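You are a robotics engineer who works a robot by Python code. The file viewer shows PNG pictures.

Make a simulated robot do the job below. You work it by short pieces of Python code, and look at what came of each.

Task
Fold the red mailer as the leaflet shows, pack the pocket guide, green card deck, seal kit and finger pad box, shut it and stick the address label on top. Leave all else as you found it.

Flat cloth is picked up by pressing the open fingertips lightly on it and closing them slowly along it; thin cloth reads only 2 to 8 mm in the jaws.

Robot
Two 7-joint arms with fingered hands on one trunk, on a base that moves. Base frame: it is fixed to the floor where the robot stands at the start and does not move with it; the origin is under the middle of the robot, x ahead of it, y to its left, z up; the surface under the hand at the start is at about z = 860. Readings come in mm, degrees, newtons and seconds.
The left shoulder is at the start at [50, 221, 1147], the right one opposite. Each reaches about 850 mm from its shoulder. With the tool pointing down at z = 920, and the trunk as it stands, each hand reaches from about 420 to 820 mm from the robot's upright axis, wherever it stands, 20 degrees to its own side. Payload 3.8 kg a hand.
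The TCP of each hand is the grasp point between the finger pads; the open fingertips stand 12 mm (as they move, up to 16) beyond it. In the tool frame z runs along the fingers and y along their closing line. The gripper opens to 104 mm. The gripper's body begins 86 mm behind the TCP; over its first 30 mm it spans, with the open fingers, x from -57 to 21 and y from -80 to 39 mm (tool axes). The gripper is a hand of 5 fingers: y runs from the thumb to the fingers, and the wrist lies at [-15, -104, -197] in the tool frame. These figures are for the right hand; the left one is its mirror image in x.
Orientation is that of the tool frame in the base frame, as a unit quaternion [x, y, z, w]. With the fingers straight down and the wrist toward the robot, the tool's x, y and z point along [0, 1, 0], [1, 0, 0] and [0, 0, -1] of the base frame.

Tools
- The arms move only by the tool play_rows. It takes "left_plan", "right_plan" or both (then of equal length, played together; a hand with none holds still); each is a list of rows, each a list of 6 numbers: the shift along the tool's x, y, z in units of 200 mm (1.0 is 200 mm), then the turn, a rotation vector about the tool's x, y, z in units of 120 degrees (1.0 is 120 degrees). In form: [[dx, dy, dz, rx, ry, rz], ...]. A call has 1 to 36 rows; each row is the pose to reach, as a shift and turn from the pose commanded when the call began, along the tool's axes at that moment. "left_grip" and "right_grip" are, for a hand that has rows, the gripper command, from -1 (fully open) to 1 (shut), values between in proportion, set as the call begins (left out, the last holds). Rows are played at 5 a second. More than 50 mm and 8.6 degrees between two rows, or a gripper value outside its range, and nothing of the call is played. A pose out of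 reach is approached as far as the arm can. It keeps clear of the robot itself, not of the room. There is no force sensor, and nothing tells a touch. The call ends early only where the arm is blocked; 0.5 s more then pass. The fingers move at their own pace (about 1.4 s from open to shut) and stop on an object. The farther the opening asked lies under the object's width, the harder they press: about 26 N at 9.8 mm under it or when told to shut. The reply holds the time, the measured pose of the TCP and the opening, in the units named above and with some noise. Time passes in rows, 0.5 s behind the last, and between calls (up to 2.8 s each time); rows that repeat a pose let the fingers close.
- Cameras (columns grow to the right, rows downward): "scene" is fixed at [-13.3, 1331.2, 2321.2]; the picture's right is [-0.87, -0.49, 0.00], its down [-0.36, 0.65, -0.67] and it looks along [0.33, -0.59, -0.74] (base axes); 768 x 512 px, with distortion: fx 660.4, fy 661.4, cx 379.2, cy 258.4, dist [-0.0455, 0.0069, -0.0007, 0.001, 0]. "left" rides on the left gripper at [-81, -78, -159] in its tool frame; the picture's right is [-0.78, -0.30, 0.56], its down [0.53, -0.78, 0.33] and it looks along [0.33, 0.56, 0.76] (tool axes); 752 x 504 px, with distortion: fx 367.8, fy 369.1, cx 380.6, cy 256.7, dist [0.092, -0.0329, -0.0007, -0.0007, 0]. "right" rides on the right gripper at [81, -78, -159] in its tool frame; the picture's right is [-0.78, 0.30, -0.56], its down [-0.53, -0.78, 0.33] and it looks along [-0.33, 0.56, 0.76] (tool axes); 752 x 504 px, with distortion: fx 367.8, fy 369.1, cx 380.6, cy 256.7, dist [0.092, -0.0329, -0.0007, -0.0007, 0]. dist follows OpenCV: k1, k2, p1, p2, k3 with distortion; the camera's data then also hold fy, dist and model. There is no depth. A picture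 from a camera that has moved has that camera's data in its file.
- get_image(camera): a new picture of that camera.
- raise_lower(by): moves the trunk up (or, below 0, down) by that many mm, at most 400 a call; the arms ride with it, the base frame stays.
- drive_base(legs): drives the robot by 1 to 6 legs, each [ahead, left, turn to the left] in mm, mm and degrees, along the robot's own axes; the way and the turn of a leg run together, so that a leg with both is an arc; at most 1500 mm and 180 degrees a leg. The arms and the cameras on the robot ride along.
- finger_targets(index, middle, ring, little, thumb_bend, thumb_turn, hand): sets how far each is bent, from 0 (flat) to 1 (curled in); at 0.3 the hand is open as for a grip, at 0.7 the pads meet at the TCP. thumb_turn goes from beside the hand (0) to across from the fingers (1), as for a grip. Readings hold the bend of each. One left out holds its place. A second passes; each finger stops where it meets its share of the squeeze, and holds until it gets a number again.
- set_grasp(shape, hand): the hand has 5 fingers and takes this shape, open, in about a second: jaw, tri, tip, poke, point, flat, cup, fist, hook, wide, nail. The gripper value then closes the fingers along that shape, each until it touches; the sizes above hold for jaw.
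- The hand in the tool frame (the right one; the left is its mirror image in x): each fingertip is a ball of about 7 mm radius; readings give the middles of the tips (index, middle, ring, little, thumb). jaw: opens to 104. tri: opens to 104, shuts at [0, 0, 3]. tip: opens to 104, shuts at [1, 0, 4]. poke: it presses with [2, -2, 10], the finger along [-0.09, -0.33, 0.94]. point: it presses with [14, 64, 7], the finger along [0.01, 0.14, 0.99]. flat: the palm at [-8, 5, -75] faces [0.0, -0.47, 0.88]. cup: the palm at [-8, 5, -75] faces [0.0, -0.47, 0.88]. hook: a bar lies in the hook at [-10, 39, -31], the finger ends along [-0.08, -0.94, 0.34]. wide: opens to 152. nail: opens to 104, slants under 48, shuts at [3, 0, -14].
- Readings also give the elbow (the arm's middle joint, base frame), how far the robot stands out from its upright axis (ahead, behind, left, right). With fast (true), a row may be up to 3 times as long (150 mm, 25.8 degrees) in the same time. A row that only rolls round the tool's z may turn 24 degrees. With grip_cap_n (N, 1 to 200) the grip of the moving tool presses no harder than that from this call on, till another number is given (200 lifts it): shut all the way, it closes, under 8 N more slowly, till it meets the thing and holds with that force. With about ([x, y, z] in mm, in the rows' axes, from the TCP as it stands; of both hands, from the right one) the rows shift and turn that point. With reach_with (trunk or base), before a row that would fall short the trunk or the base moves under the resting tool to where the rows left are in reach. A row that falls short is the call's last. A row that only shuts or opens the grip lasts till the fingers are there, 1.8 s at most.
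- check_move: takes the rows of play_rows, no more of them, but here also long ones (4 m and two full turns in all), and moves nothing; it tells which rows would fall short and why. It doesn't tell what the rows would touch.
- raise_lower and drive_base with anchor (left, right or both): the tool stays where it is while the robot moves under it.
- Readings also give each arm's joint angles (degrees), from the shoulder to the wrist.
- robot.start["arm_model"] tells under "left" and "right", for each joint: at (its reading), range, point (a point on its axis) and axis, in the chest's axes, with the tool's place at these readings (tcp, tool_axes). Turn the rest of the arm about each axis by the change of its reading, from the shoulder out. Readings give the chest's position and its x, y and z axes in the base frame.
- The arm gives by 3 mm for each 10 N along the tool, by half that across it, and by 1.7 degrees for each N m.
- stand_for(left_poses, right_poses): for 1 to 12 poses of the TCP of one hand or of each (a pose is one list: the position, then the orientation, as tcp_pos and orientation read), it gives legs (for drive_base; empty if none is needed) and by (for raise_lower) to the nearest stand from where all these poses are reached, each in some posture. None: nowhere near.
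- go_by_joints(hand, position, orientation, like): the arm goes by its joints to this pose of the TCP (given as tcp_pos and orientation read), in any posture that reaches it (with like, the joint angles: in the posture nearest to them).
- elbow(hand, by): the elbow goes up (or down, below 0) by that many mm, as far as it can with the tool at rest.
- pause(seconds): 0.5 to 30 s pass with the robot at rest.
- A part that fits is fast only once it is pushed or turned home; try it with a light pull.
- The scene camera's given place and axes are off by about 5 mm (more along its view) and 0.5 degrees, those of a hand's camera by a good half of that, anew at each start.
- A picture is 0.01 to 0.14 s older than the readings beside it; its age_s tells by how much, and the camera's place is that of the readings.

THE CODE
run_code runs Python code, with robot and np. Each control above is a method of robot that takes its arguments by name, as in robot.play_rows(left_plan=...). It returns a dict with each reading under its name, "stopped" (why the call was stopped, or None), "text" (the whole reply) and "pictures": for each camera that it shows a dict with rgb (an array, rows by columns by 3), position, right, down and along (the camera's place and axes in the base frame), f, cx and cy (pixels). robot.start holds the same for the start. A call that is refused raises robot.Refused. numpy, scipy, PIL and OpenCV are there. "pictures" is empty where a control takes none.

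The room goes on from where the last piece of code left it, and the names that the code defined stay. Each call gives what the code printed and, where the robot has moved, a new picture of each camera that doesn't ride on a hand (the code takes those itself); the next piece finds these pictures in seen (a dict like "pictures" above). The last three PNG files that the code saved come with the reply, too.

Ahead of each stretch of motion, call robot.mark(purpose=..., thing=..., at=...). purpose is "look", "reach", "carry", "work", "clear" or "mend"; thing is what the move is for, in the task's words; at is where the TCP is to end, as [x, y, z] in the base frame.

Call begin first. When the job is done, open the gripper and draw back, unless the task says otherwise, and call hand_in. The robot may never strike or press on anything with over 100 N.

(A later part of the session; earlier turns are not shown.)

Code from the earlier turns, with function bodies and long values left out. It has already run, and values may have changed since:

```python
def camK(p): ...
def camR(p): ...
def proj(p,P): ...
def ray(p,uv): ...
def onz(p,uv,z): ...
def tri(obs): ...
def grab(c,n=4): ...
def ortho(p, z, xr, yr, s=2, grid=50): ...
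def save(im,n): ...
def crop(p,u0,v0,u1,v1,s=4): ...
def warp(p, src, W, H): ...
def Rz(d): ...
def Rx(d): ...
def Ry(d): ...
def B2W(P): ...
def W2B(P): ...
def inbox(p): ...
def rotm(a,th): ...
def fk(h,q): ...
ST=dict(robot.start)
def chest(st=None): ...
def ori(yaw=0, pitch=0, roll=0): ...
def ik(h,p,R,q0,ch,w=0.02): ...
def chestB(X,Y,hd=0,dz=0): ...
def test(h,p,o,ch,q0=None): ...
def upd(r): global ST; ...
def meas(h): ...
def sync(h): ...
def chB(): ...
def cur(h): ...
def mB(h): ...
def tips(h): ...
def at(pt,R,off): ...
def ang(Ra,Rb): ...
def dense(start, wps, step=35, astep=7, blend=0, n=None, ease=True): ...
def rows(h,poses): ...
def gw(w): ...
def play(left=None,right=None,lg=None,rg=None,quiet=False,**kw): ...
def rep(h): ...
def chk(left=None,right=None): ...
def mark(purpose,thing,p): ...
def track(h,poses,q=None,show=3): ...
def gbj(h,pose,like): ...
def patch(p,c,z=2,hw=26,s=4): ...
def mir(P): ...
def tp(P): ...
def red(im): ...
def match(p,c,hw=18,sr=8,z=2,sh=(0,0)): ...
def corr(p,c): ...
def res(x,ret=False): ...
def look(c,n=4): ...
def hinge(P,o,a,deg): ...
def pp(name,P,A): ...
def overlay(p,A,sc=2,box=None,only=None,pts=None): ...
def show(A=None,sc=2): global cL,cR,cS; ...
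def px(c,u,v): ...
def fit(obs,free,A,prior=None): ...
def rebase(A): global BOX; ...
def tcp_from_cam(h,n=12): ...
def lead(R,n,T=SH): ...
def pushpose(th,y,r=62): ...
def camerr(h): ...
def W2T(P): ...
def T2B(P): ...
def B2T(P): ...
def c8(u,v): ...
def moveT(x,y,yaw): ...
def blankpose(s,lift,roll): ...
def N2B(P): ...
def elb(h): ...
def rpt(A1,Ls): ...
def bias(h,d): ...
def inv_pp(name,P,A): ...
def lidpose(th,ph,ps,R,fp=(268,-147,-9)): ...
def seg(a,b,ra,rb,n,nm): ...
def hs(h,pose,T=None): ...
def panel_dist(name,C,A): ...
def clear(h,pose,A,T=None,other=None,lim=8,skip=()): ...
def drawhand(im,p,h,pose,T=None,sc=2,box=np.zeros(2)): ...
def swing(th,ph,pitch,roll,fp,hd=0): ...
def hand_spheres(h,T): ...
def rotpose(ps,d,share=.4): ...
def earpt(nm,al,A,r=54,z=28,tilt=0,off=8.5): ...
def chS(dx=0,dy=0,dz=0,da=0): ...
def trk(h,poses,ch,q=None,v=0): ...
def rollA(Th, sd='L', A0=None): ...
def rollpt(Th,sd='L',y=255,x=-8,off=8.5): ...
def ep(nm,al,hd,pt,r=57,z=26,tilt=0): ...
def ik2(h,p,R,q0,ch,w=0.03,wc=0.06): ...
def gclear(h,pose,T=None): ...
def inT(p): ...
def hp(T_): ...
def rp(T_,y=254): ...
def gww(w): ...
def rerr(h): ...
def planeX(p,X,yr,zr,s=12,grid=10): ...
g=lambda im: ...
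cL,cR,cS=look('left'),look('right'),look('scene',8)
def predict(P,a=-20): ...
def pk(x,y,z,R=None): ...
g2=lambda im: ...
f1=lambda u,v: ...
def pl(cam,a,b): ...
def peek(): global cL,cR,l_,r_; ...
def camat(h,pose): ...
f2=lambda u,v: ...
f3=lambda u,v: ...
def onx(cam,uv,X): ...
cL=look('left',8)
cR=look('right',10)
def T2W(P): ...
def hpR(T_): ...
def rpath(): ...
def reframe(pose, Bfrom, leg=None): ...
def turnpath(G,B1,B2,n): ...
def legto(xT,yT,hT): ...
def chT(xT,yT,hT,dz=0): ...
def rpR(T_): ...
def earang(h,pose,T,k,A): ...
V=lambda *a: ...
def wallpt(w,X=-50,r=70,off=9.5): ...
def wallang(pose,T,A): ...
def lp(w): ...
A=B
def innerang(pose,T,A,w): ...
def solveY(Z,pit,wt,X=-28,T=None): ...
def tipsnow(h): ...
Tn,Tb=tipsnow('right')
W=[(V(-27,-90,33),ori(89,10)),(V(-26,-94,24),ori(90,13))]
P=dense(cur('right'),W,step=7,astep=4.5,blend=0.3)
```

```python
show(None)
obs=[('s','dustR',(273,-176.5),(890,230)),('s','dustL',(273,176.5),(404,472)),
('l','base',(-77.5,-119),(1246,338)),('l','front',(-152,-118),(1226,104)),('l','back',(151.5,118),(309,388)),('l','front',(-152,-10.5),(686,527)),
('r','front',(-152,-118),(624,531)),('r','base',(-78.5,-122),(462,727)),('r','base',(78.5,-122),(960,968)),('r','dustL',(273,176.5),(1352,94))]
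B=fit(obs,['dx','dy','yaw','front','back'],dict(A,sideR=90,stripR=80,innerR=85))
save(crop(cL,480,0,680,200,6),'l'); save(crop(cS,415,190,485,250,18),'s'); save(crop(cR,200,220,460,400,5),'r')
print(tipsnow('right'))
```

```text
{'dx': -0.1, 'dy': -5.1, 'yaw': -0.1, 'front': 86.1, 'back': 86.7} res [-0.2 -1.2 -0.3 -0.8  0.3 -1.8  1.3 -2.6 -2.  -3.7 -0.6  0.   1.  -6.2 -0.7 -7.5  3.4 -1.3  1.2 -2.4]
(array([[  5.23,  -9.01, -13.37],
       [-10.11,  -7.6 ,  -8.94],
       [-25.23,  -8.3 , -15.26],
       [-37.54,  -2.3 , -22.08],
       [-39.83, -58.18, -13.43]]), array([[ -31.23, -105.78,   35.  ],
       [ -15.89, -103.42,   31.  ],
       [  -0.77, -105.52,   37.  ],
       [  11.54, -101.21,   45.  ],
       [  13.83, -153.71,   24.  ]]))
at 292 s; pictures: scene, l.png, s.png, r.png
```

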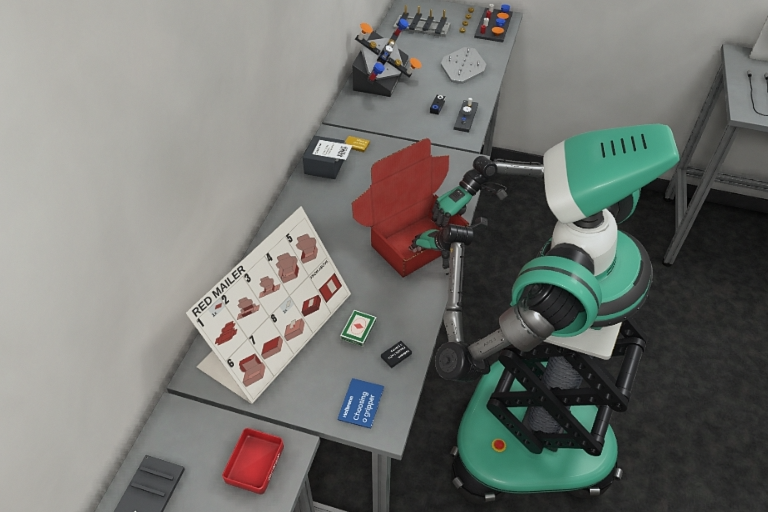

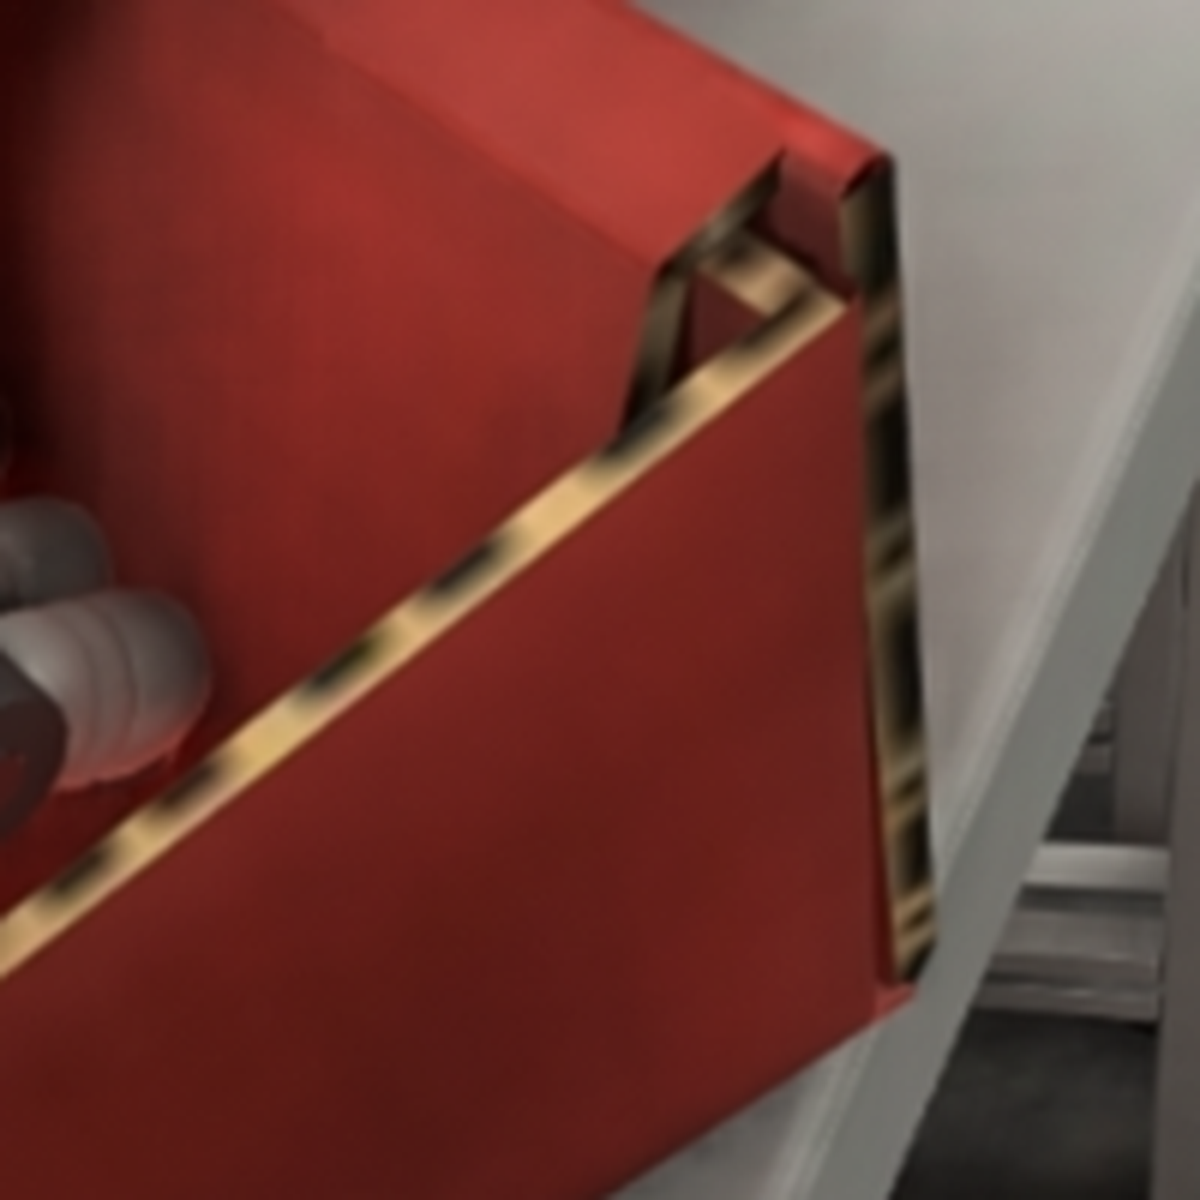

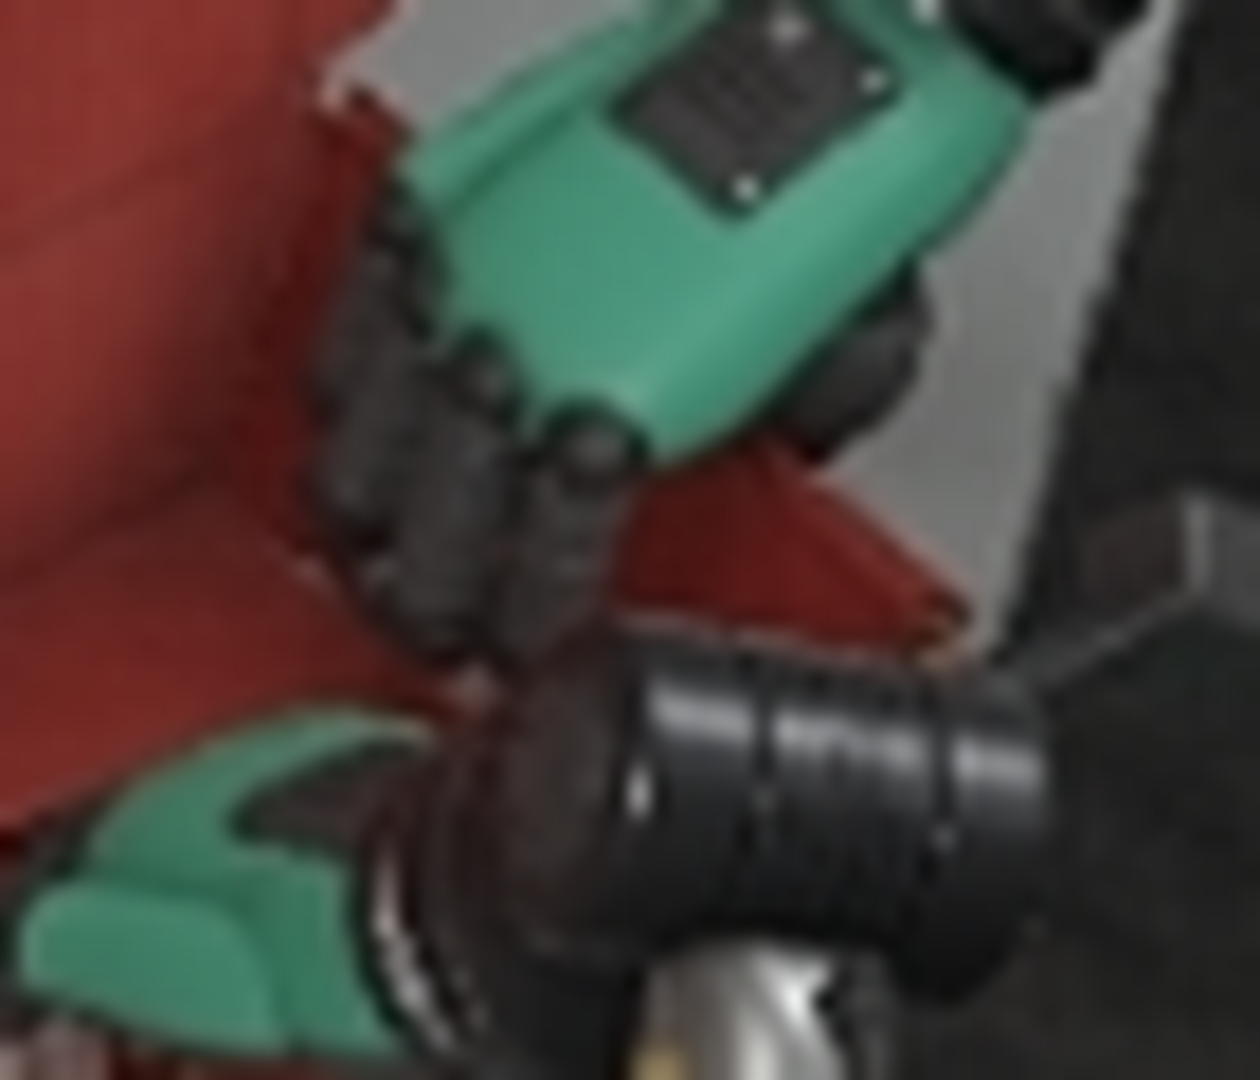

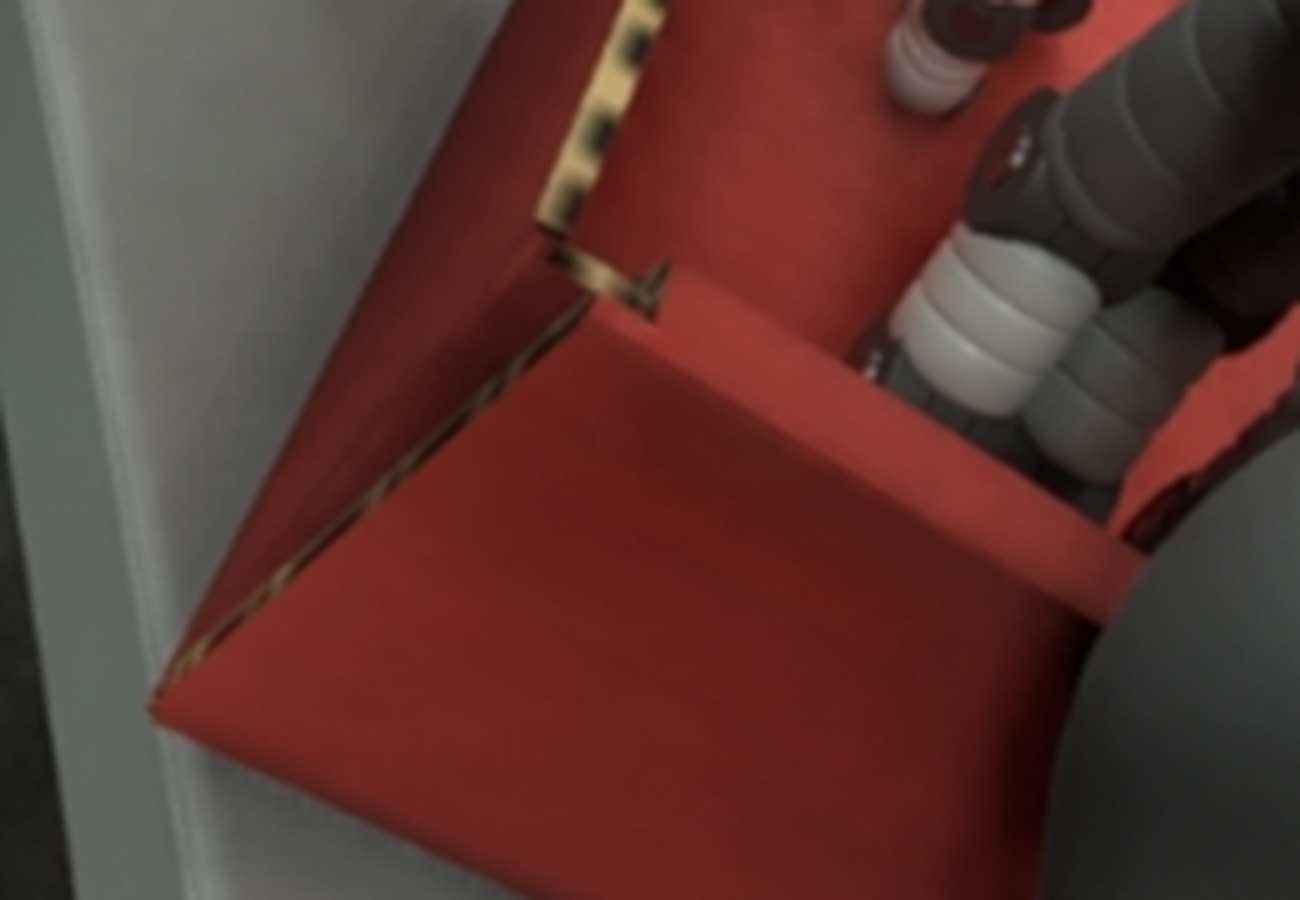

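```python
A=rebase(B); q=inbox(cS)
for u,v in((300,565),(328,580),(470,688)):
    print(onz(q,np.array([415+(u+.5)/18-.5,190+(v+.5)/18-.5]),3.).round(1))
save(planeX(inbox(cL),-73.5,(-135,-85),(40,95),16,5),'l')
save(overlay(cS,dict(A,sideR=90,stripR=80,innerR=88),18,(415,190,485,250),only=['base','innerR']),'s')
```

```text
BOX {'o': array([555.93,  95.68, 860.  ]), 'a': np.float64(-23.755169443537753)}
[[ 45.7 -91.    3. ]]
[[ 40.  -92.6   3. ]]
[[  5.6 -95.6   3. ]]
at 292 s; pictures: l.png, s.png
```

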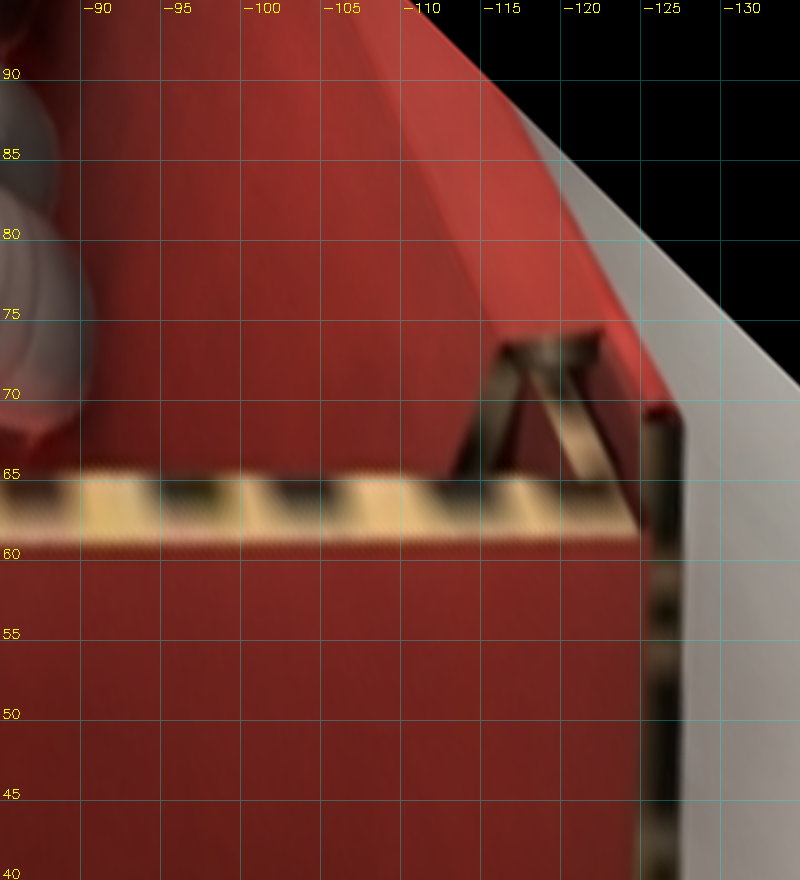

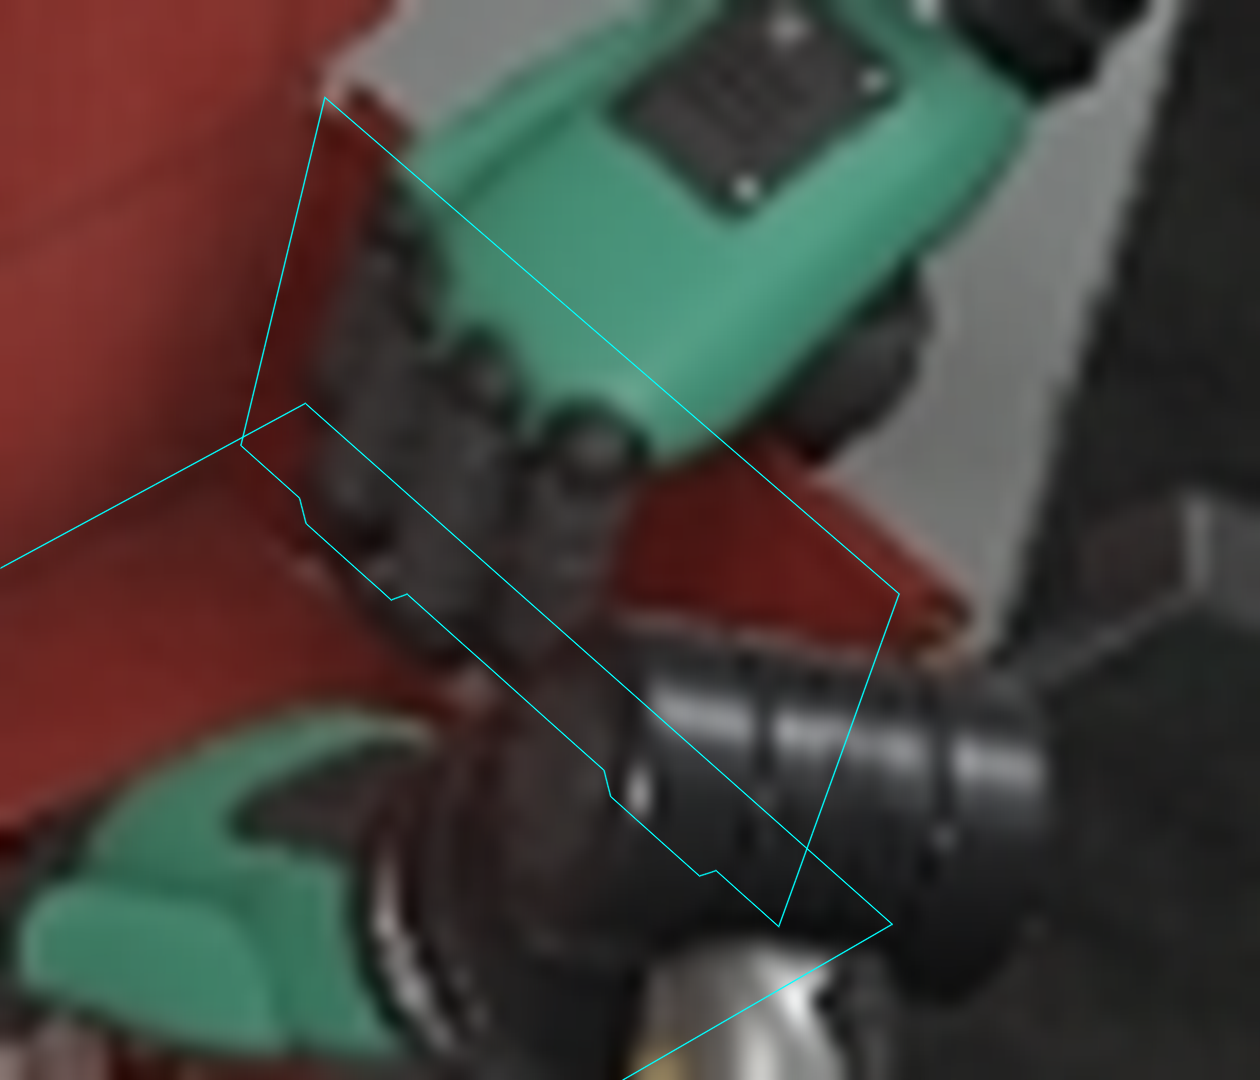

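```python
mark('work','right inner wall of the mailer, tabs to the slots',V(-24,-110,27))
r=upd(robot.finger_targets(index=.715,middle=.72,ring=.715,little=.68,hand='right')); rep('right')
l0=cur('left'); print(l0[0])
PR=dense(cur('right'),[(V(-24,-92,17),ori(90,6))],n=3)
PL=dense(l0,[(l0[0]+V(0,1,-4.5),ori(0,-4))],n=3)
play(left=PL,right=PR); print(ST['right_bend'],ST['right_fingertips'])
Q,E=trk('right',dense(cur('right'),[(V(-24,-113,27),ori(90,-18))],n=6),chB());print(E.max(),Q[-1].round())
show(None); save(crop(cS,415,190,485,250,14),'s')
```

```text
right t 293.7 tcp [-25.8 -87.7  25. ] err [-0.   1.2  1. ] aerr 0.2 w 55.3 q [ 24.  53. -22. 123.  78. -60. -25.]
   tips [[-28.3, -90.5, 26.1], [-15.9, -87.6, 23.7], [3.4, -85.7, 27.8], [16.7, -78.3, 39.3], [13.8, -147.1, 23.6]]
[-83.95  10.87   3.5 ]
left t 294.9 tcp [-83.4   7.5  14.1] err [ 0.6 -4.4 15.1] aerr 3.5 w 94.5 q [ 40.  23. -50. 123.  23. -92.  34.]
   tips [[-24.9, 0.5, 10.4], [-24.4, 16.7, 10.8], [-22.8, 33.8, 13.3], [-25.9, 48.8, 33.0], [-142.3, 8.3, 13.6]]
right t 294.9 tcp [-23.6 -93.3  19.2] err [ 0.4 -1.3  2.2] aerr 0.4 w 63.1 q [ 30.  52. -27. 122.  74. -67. -21.]
   tips [[-28.5, -88.6, 16.6], [-13.7, -93.4, 17.9], [4.1, -89.4, 22.3], [18.8, -82.2, 32.4], [16.7, -151.1, 25.5]]
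[0.71, 0.72, 0.71, 0.68, 0.25, 1.0] [[4.9, 4.4, 3.1], [-9.9, -0.2, 1.3], [-27.8, 4.2, -2.5], [-42.5, 12.5, -11.7], [-40.5, -56.8, -12.1]]
0.001973561955929423 [ 48.  44. -40. 116.  67. -94. -11.]
at 296 s; pictures: scene, l.png, r.png, s.png
```

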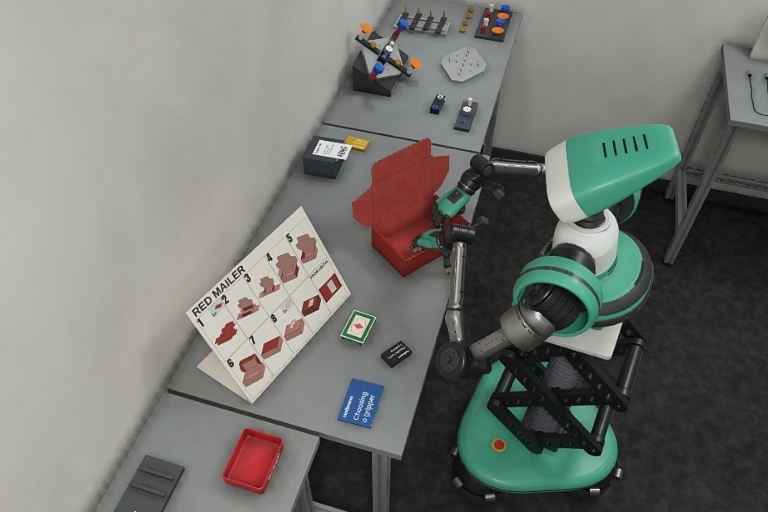

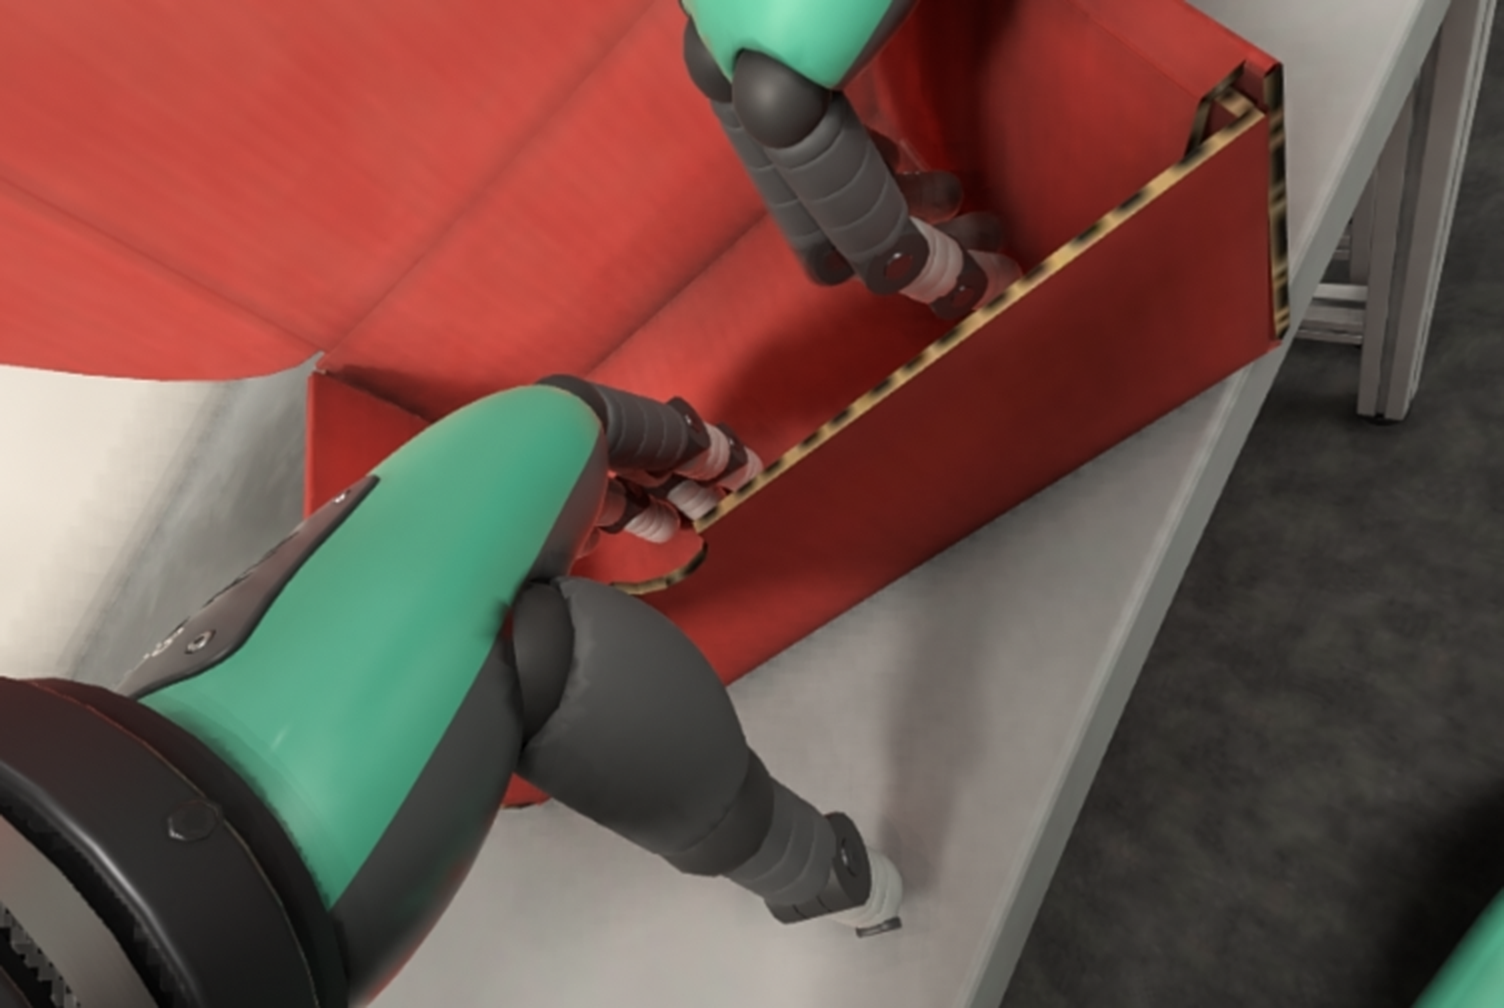

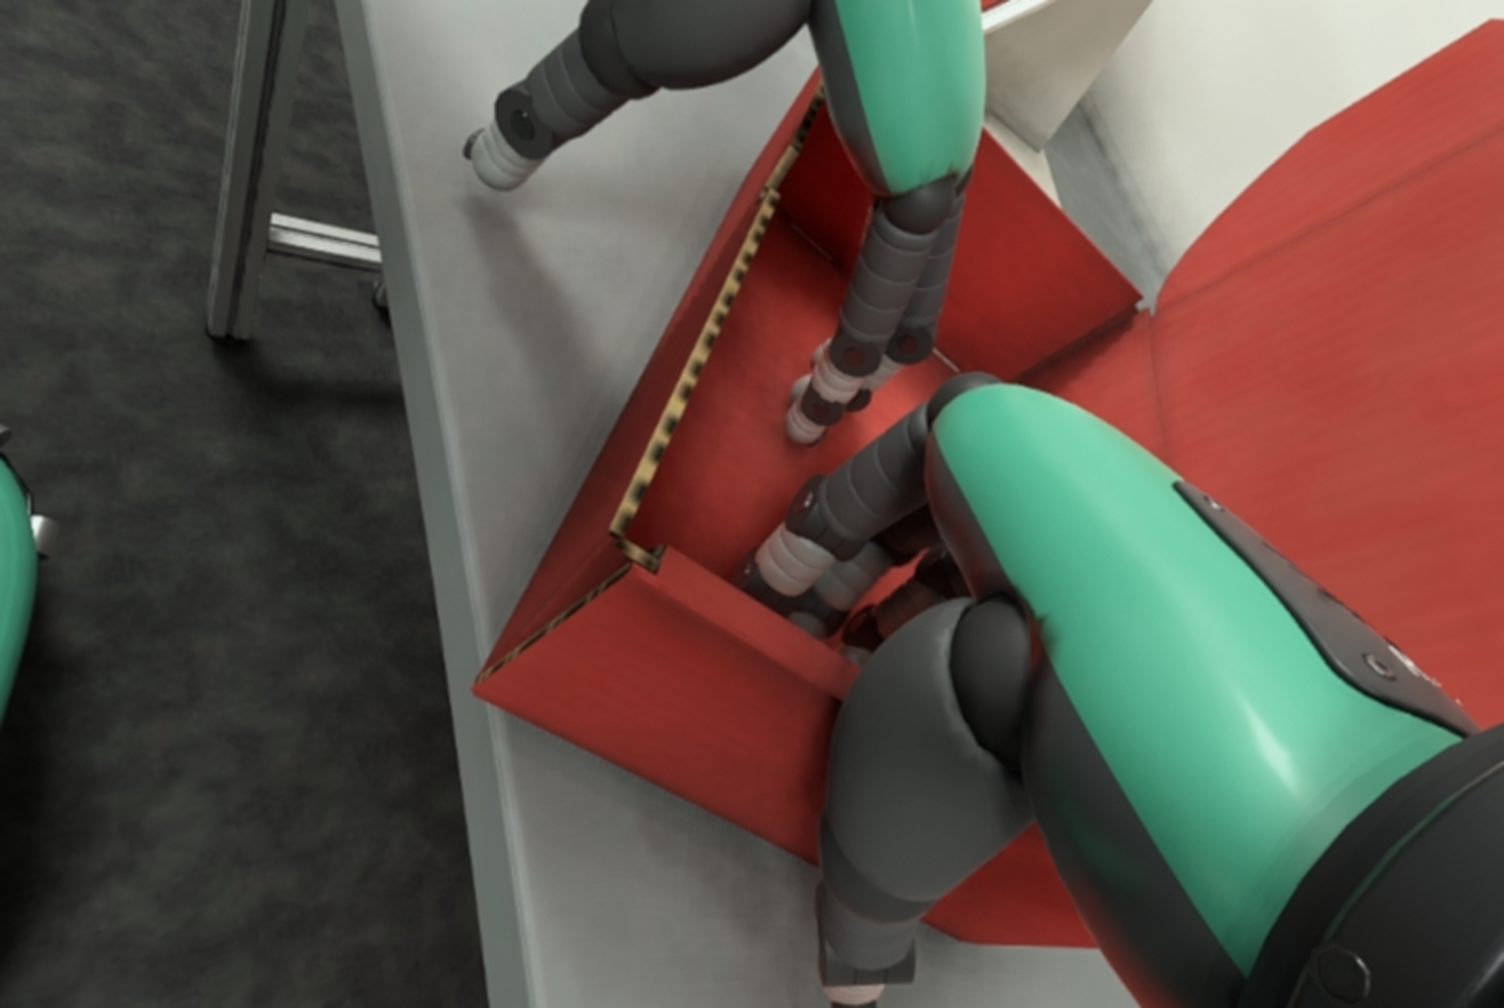

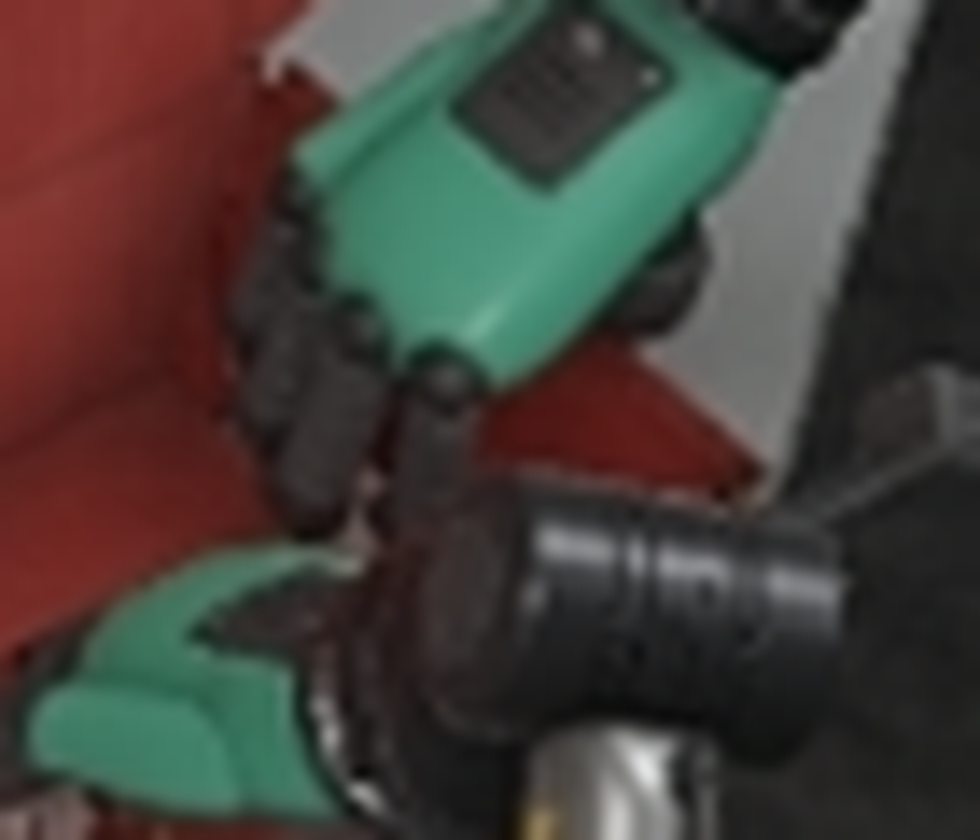

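```python
PR=dense(cur('right'),[(V(-24,-104,24),ori(90,-8))],n=5)
play(right=PR); rep('left'); print(ST['right_bend'],ST['right_fingertips'])
show(None); save(crop(cS,415,190,485,250,14),'s')
```

```text
right t 299.6 tcp [ -25.1 -100.4   26. ] err [-1.1  3.6  2. ] aerr 0.7 w 59.1 q [ 42.  48. -35. 120.  69. -83. -14.]
   tips [[-29.8, -94.7, 21.8], [-14.2, -95.6, 20.0], [3.0, -95.1, 27.6], [17.3, -86.6, 36.4], [16.8, -147.1, 43.8]]
left t 299.6 tcp [-83.5   7.3  14.4] err [ 0.4 -4.6 15.4] aerr 4.0 w 95.0 q [ 40.  23. -50. 124.  23. -91.  34.]
   tips [[-25.1, 0.0, 11.2], [-24.7, 16.8, 10.2], [-22.8, 33.3, 14.0], [-26.0, 48.4, 33.6], [-142.4, 8.5, 13.4]]
[0.71, 0.7, 0.71, 0.68, 0.35, 1.0] [[4.7, 6.2, 3.4], [-10.8, 5.6, 5.4], [-28.1, 5.2, -2.0], [-42.5, 12.5, -11.7], [-42.2, -48.5, -11.2]]
at 300 s; pictures: scene, l.png, r.png, s.png
```

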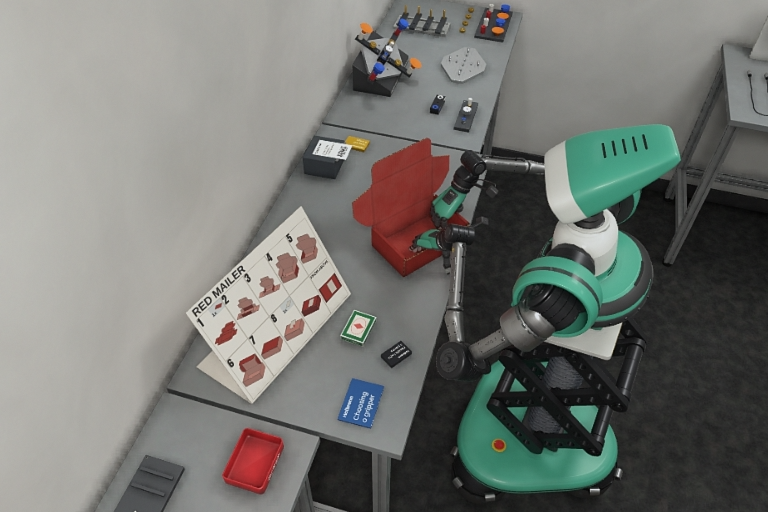

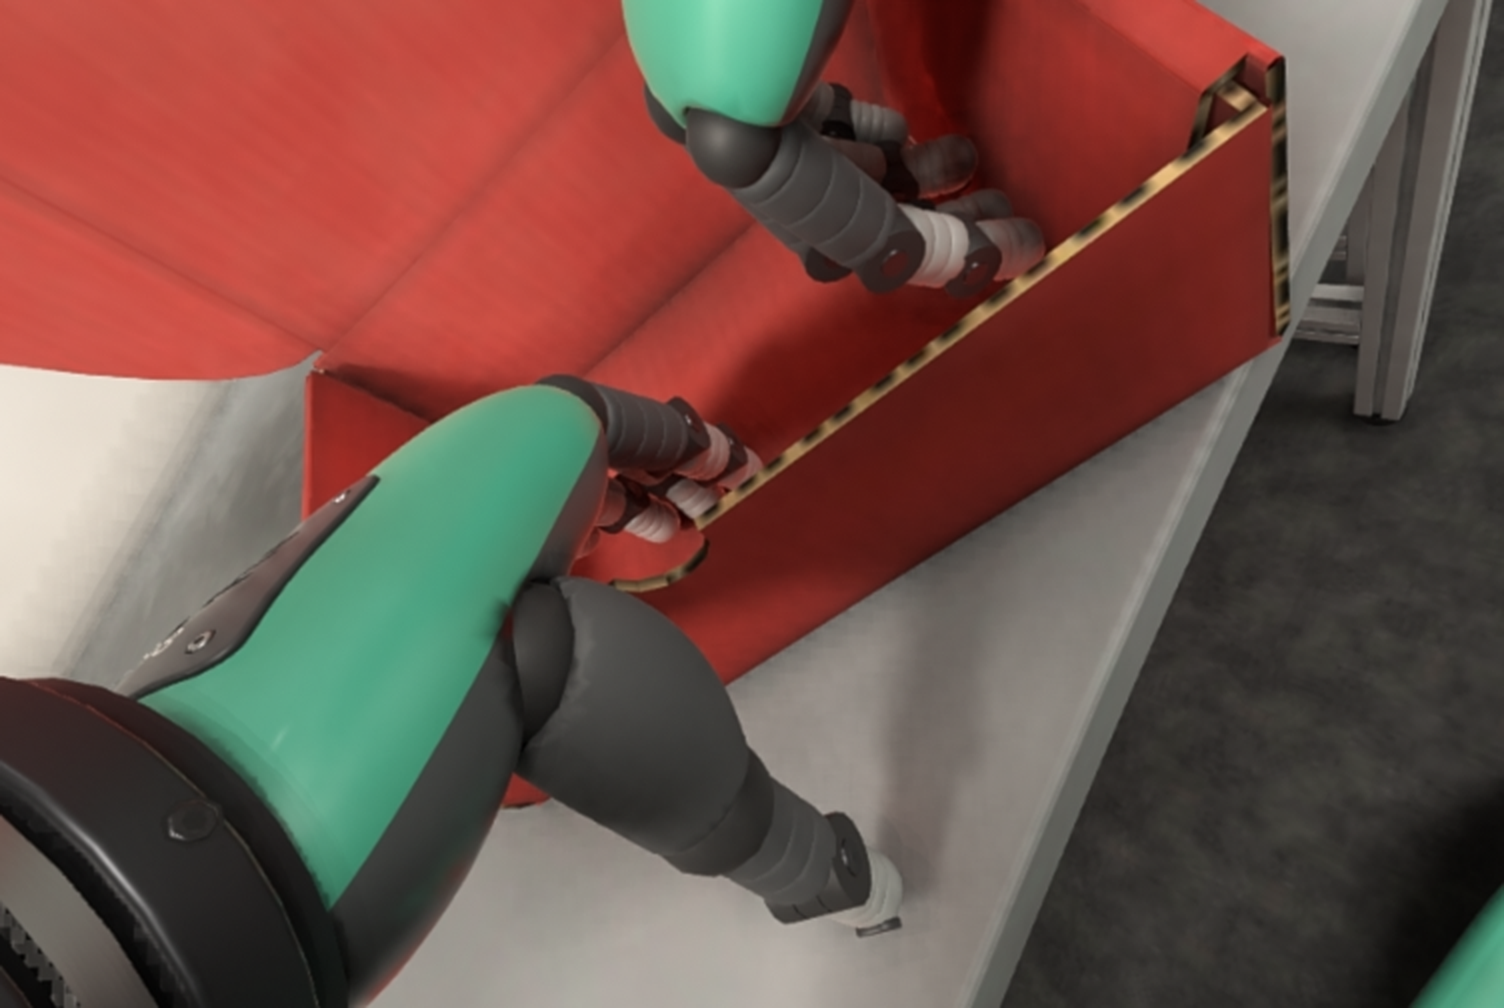

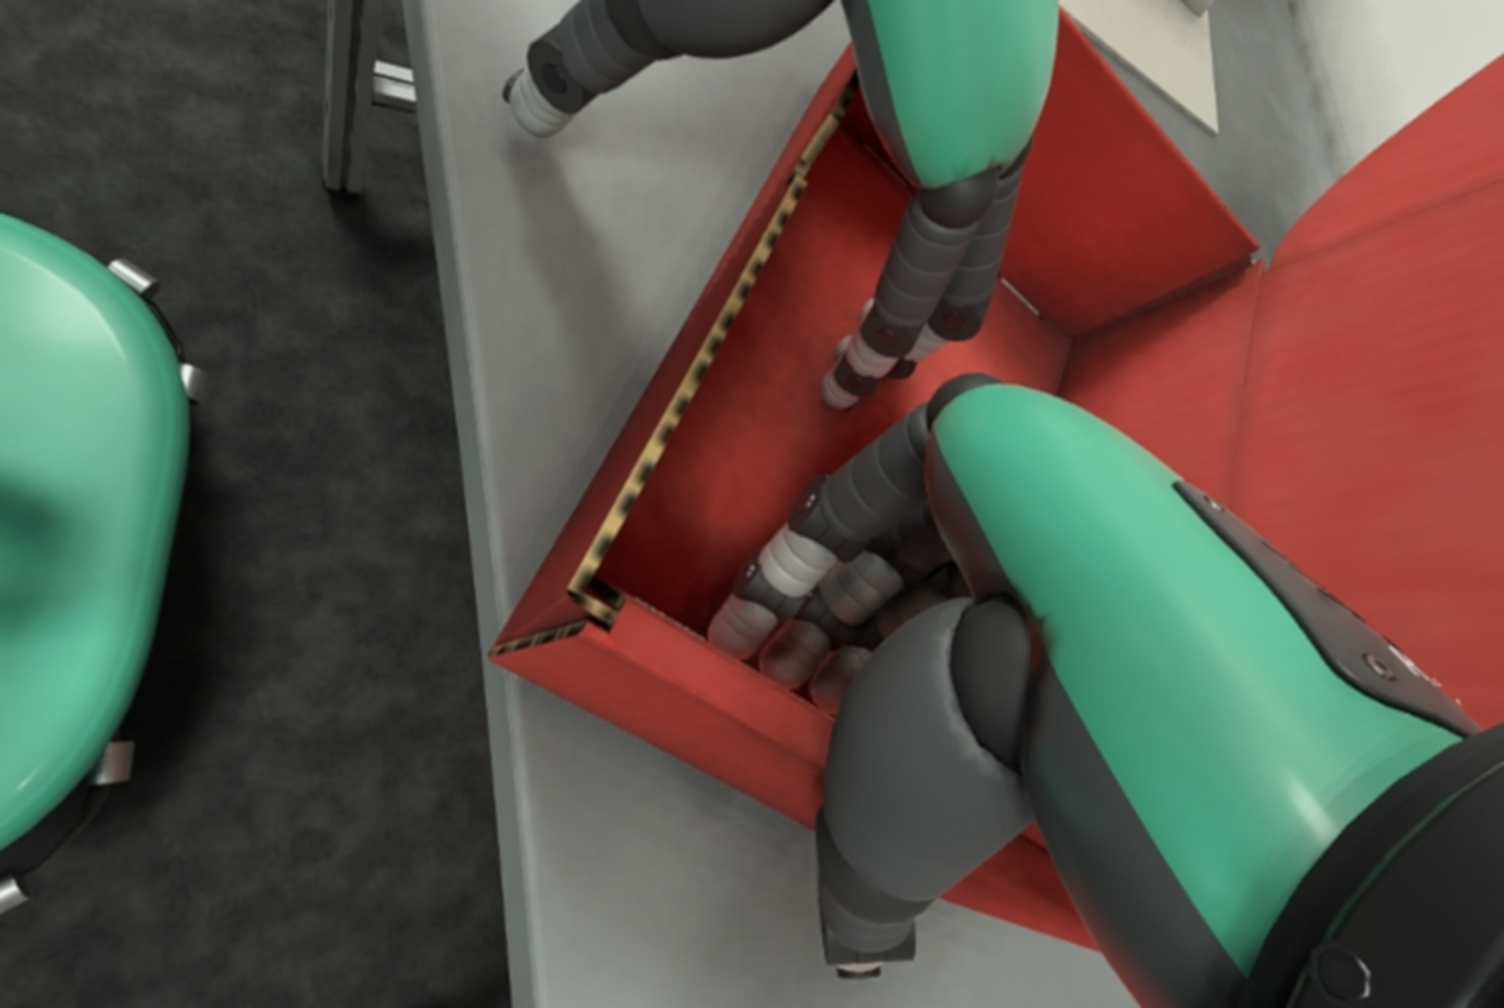

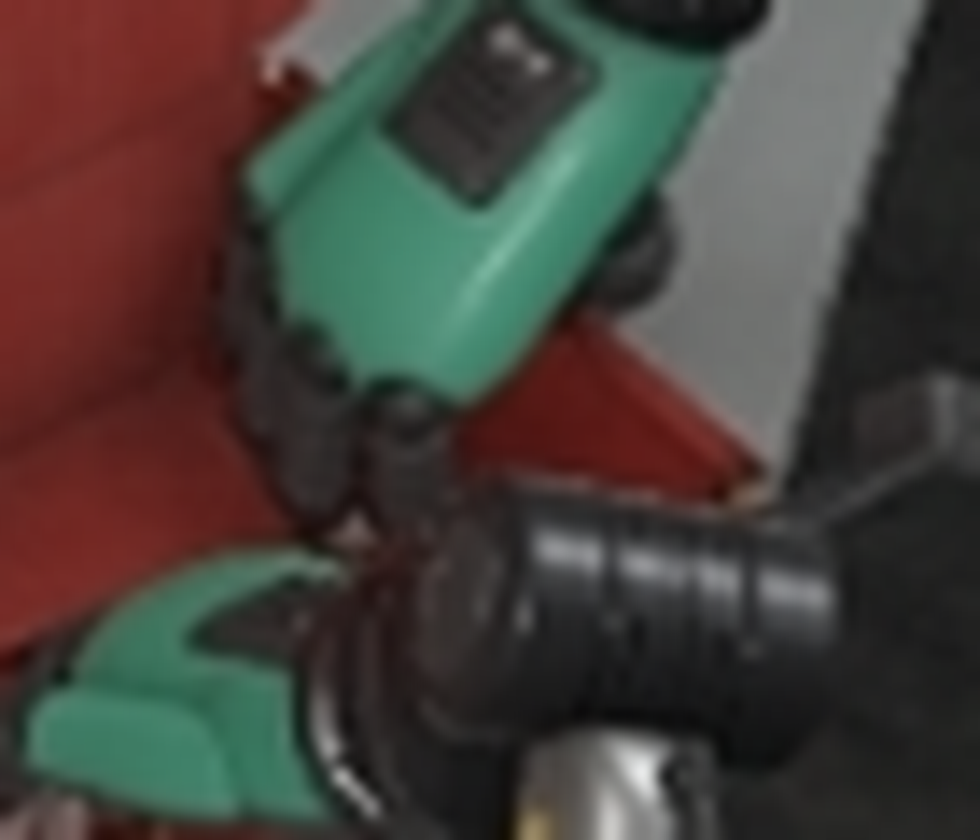

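```python
PR=dense(cur('right'),[(V(-24,-114,31),ori(90,-16))],n=5)
play(right=PR); rep('left'); print(ST['right_bend'],ST['right_fingertips'])
show(None); save(crop(cS,415,190,485,250,14),'s')
```

```text
right t 303.6 tcp [ -24.6 -109.    33.2] err [-0.6  5.   2.2] aerr 0.5 w 58.2 q [ 48.  45. -39. 118.  68. -92. -11.]
   tips [[-29.0, -104.9, 28.3], [-12.3, -105.3, 28.1], [4.1, -105.2, 34.5], [17.8, -93.6, 41.2], [17.8, -152.5, 57.1]]
left t 303.6 tcp [-83.4   7.1  14.2] err [ 0.6 -4.7 15.2] aerr 4.0 w 95.0 q [ 40.  23. -50. 124.  23. -91.  34.]
   tips [[-24.9, -0.4, 10.9], [-23.1, 16.5, 9.8], [-22.5, 32.9, 13.6], [-25.6, 48.0, 33.3], [-142.3, 8.6, 13.3]]
[0.71, 0.7, 0.72, 0.68, 0.35, 1.0] [[4.4, 5.3, 3.6], [-12.3, 4.9, 3.9], [-28.7, 3.2, -2.2], [-42.5, 12.5, -11.7], [-42.2, -48.5, -11.2]]
at 304 s; pictures: scene, l.png, r.png, s.png
```

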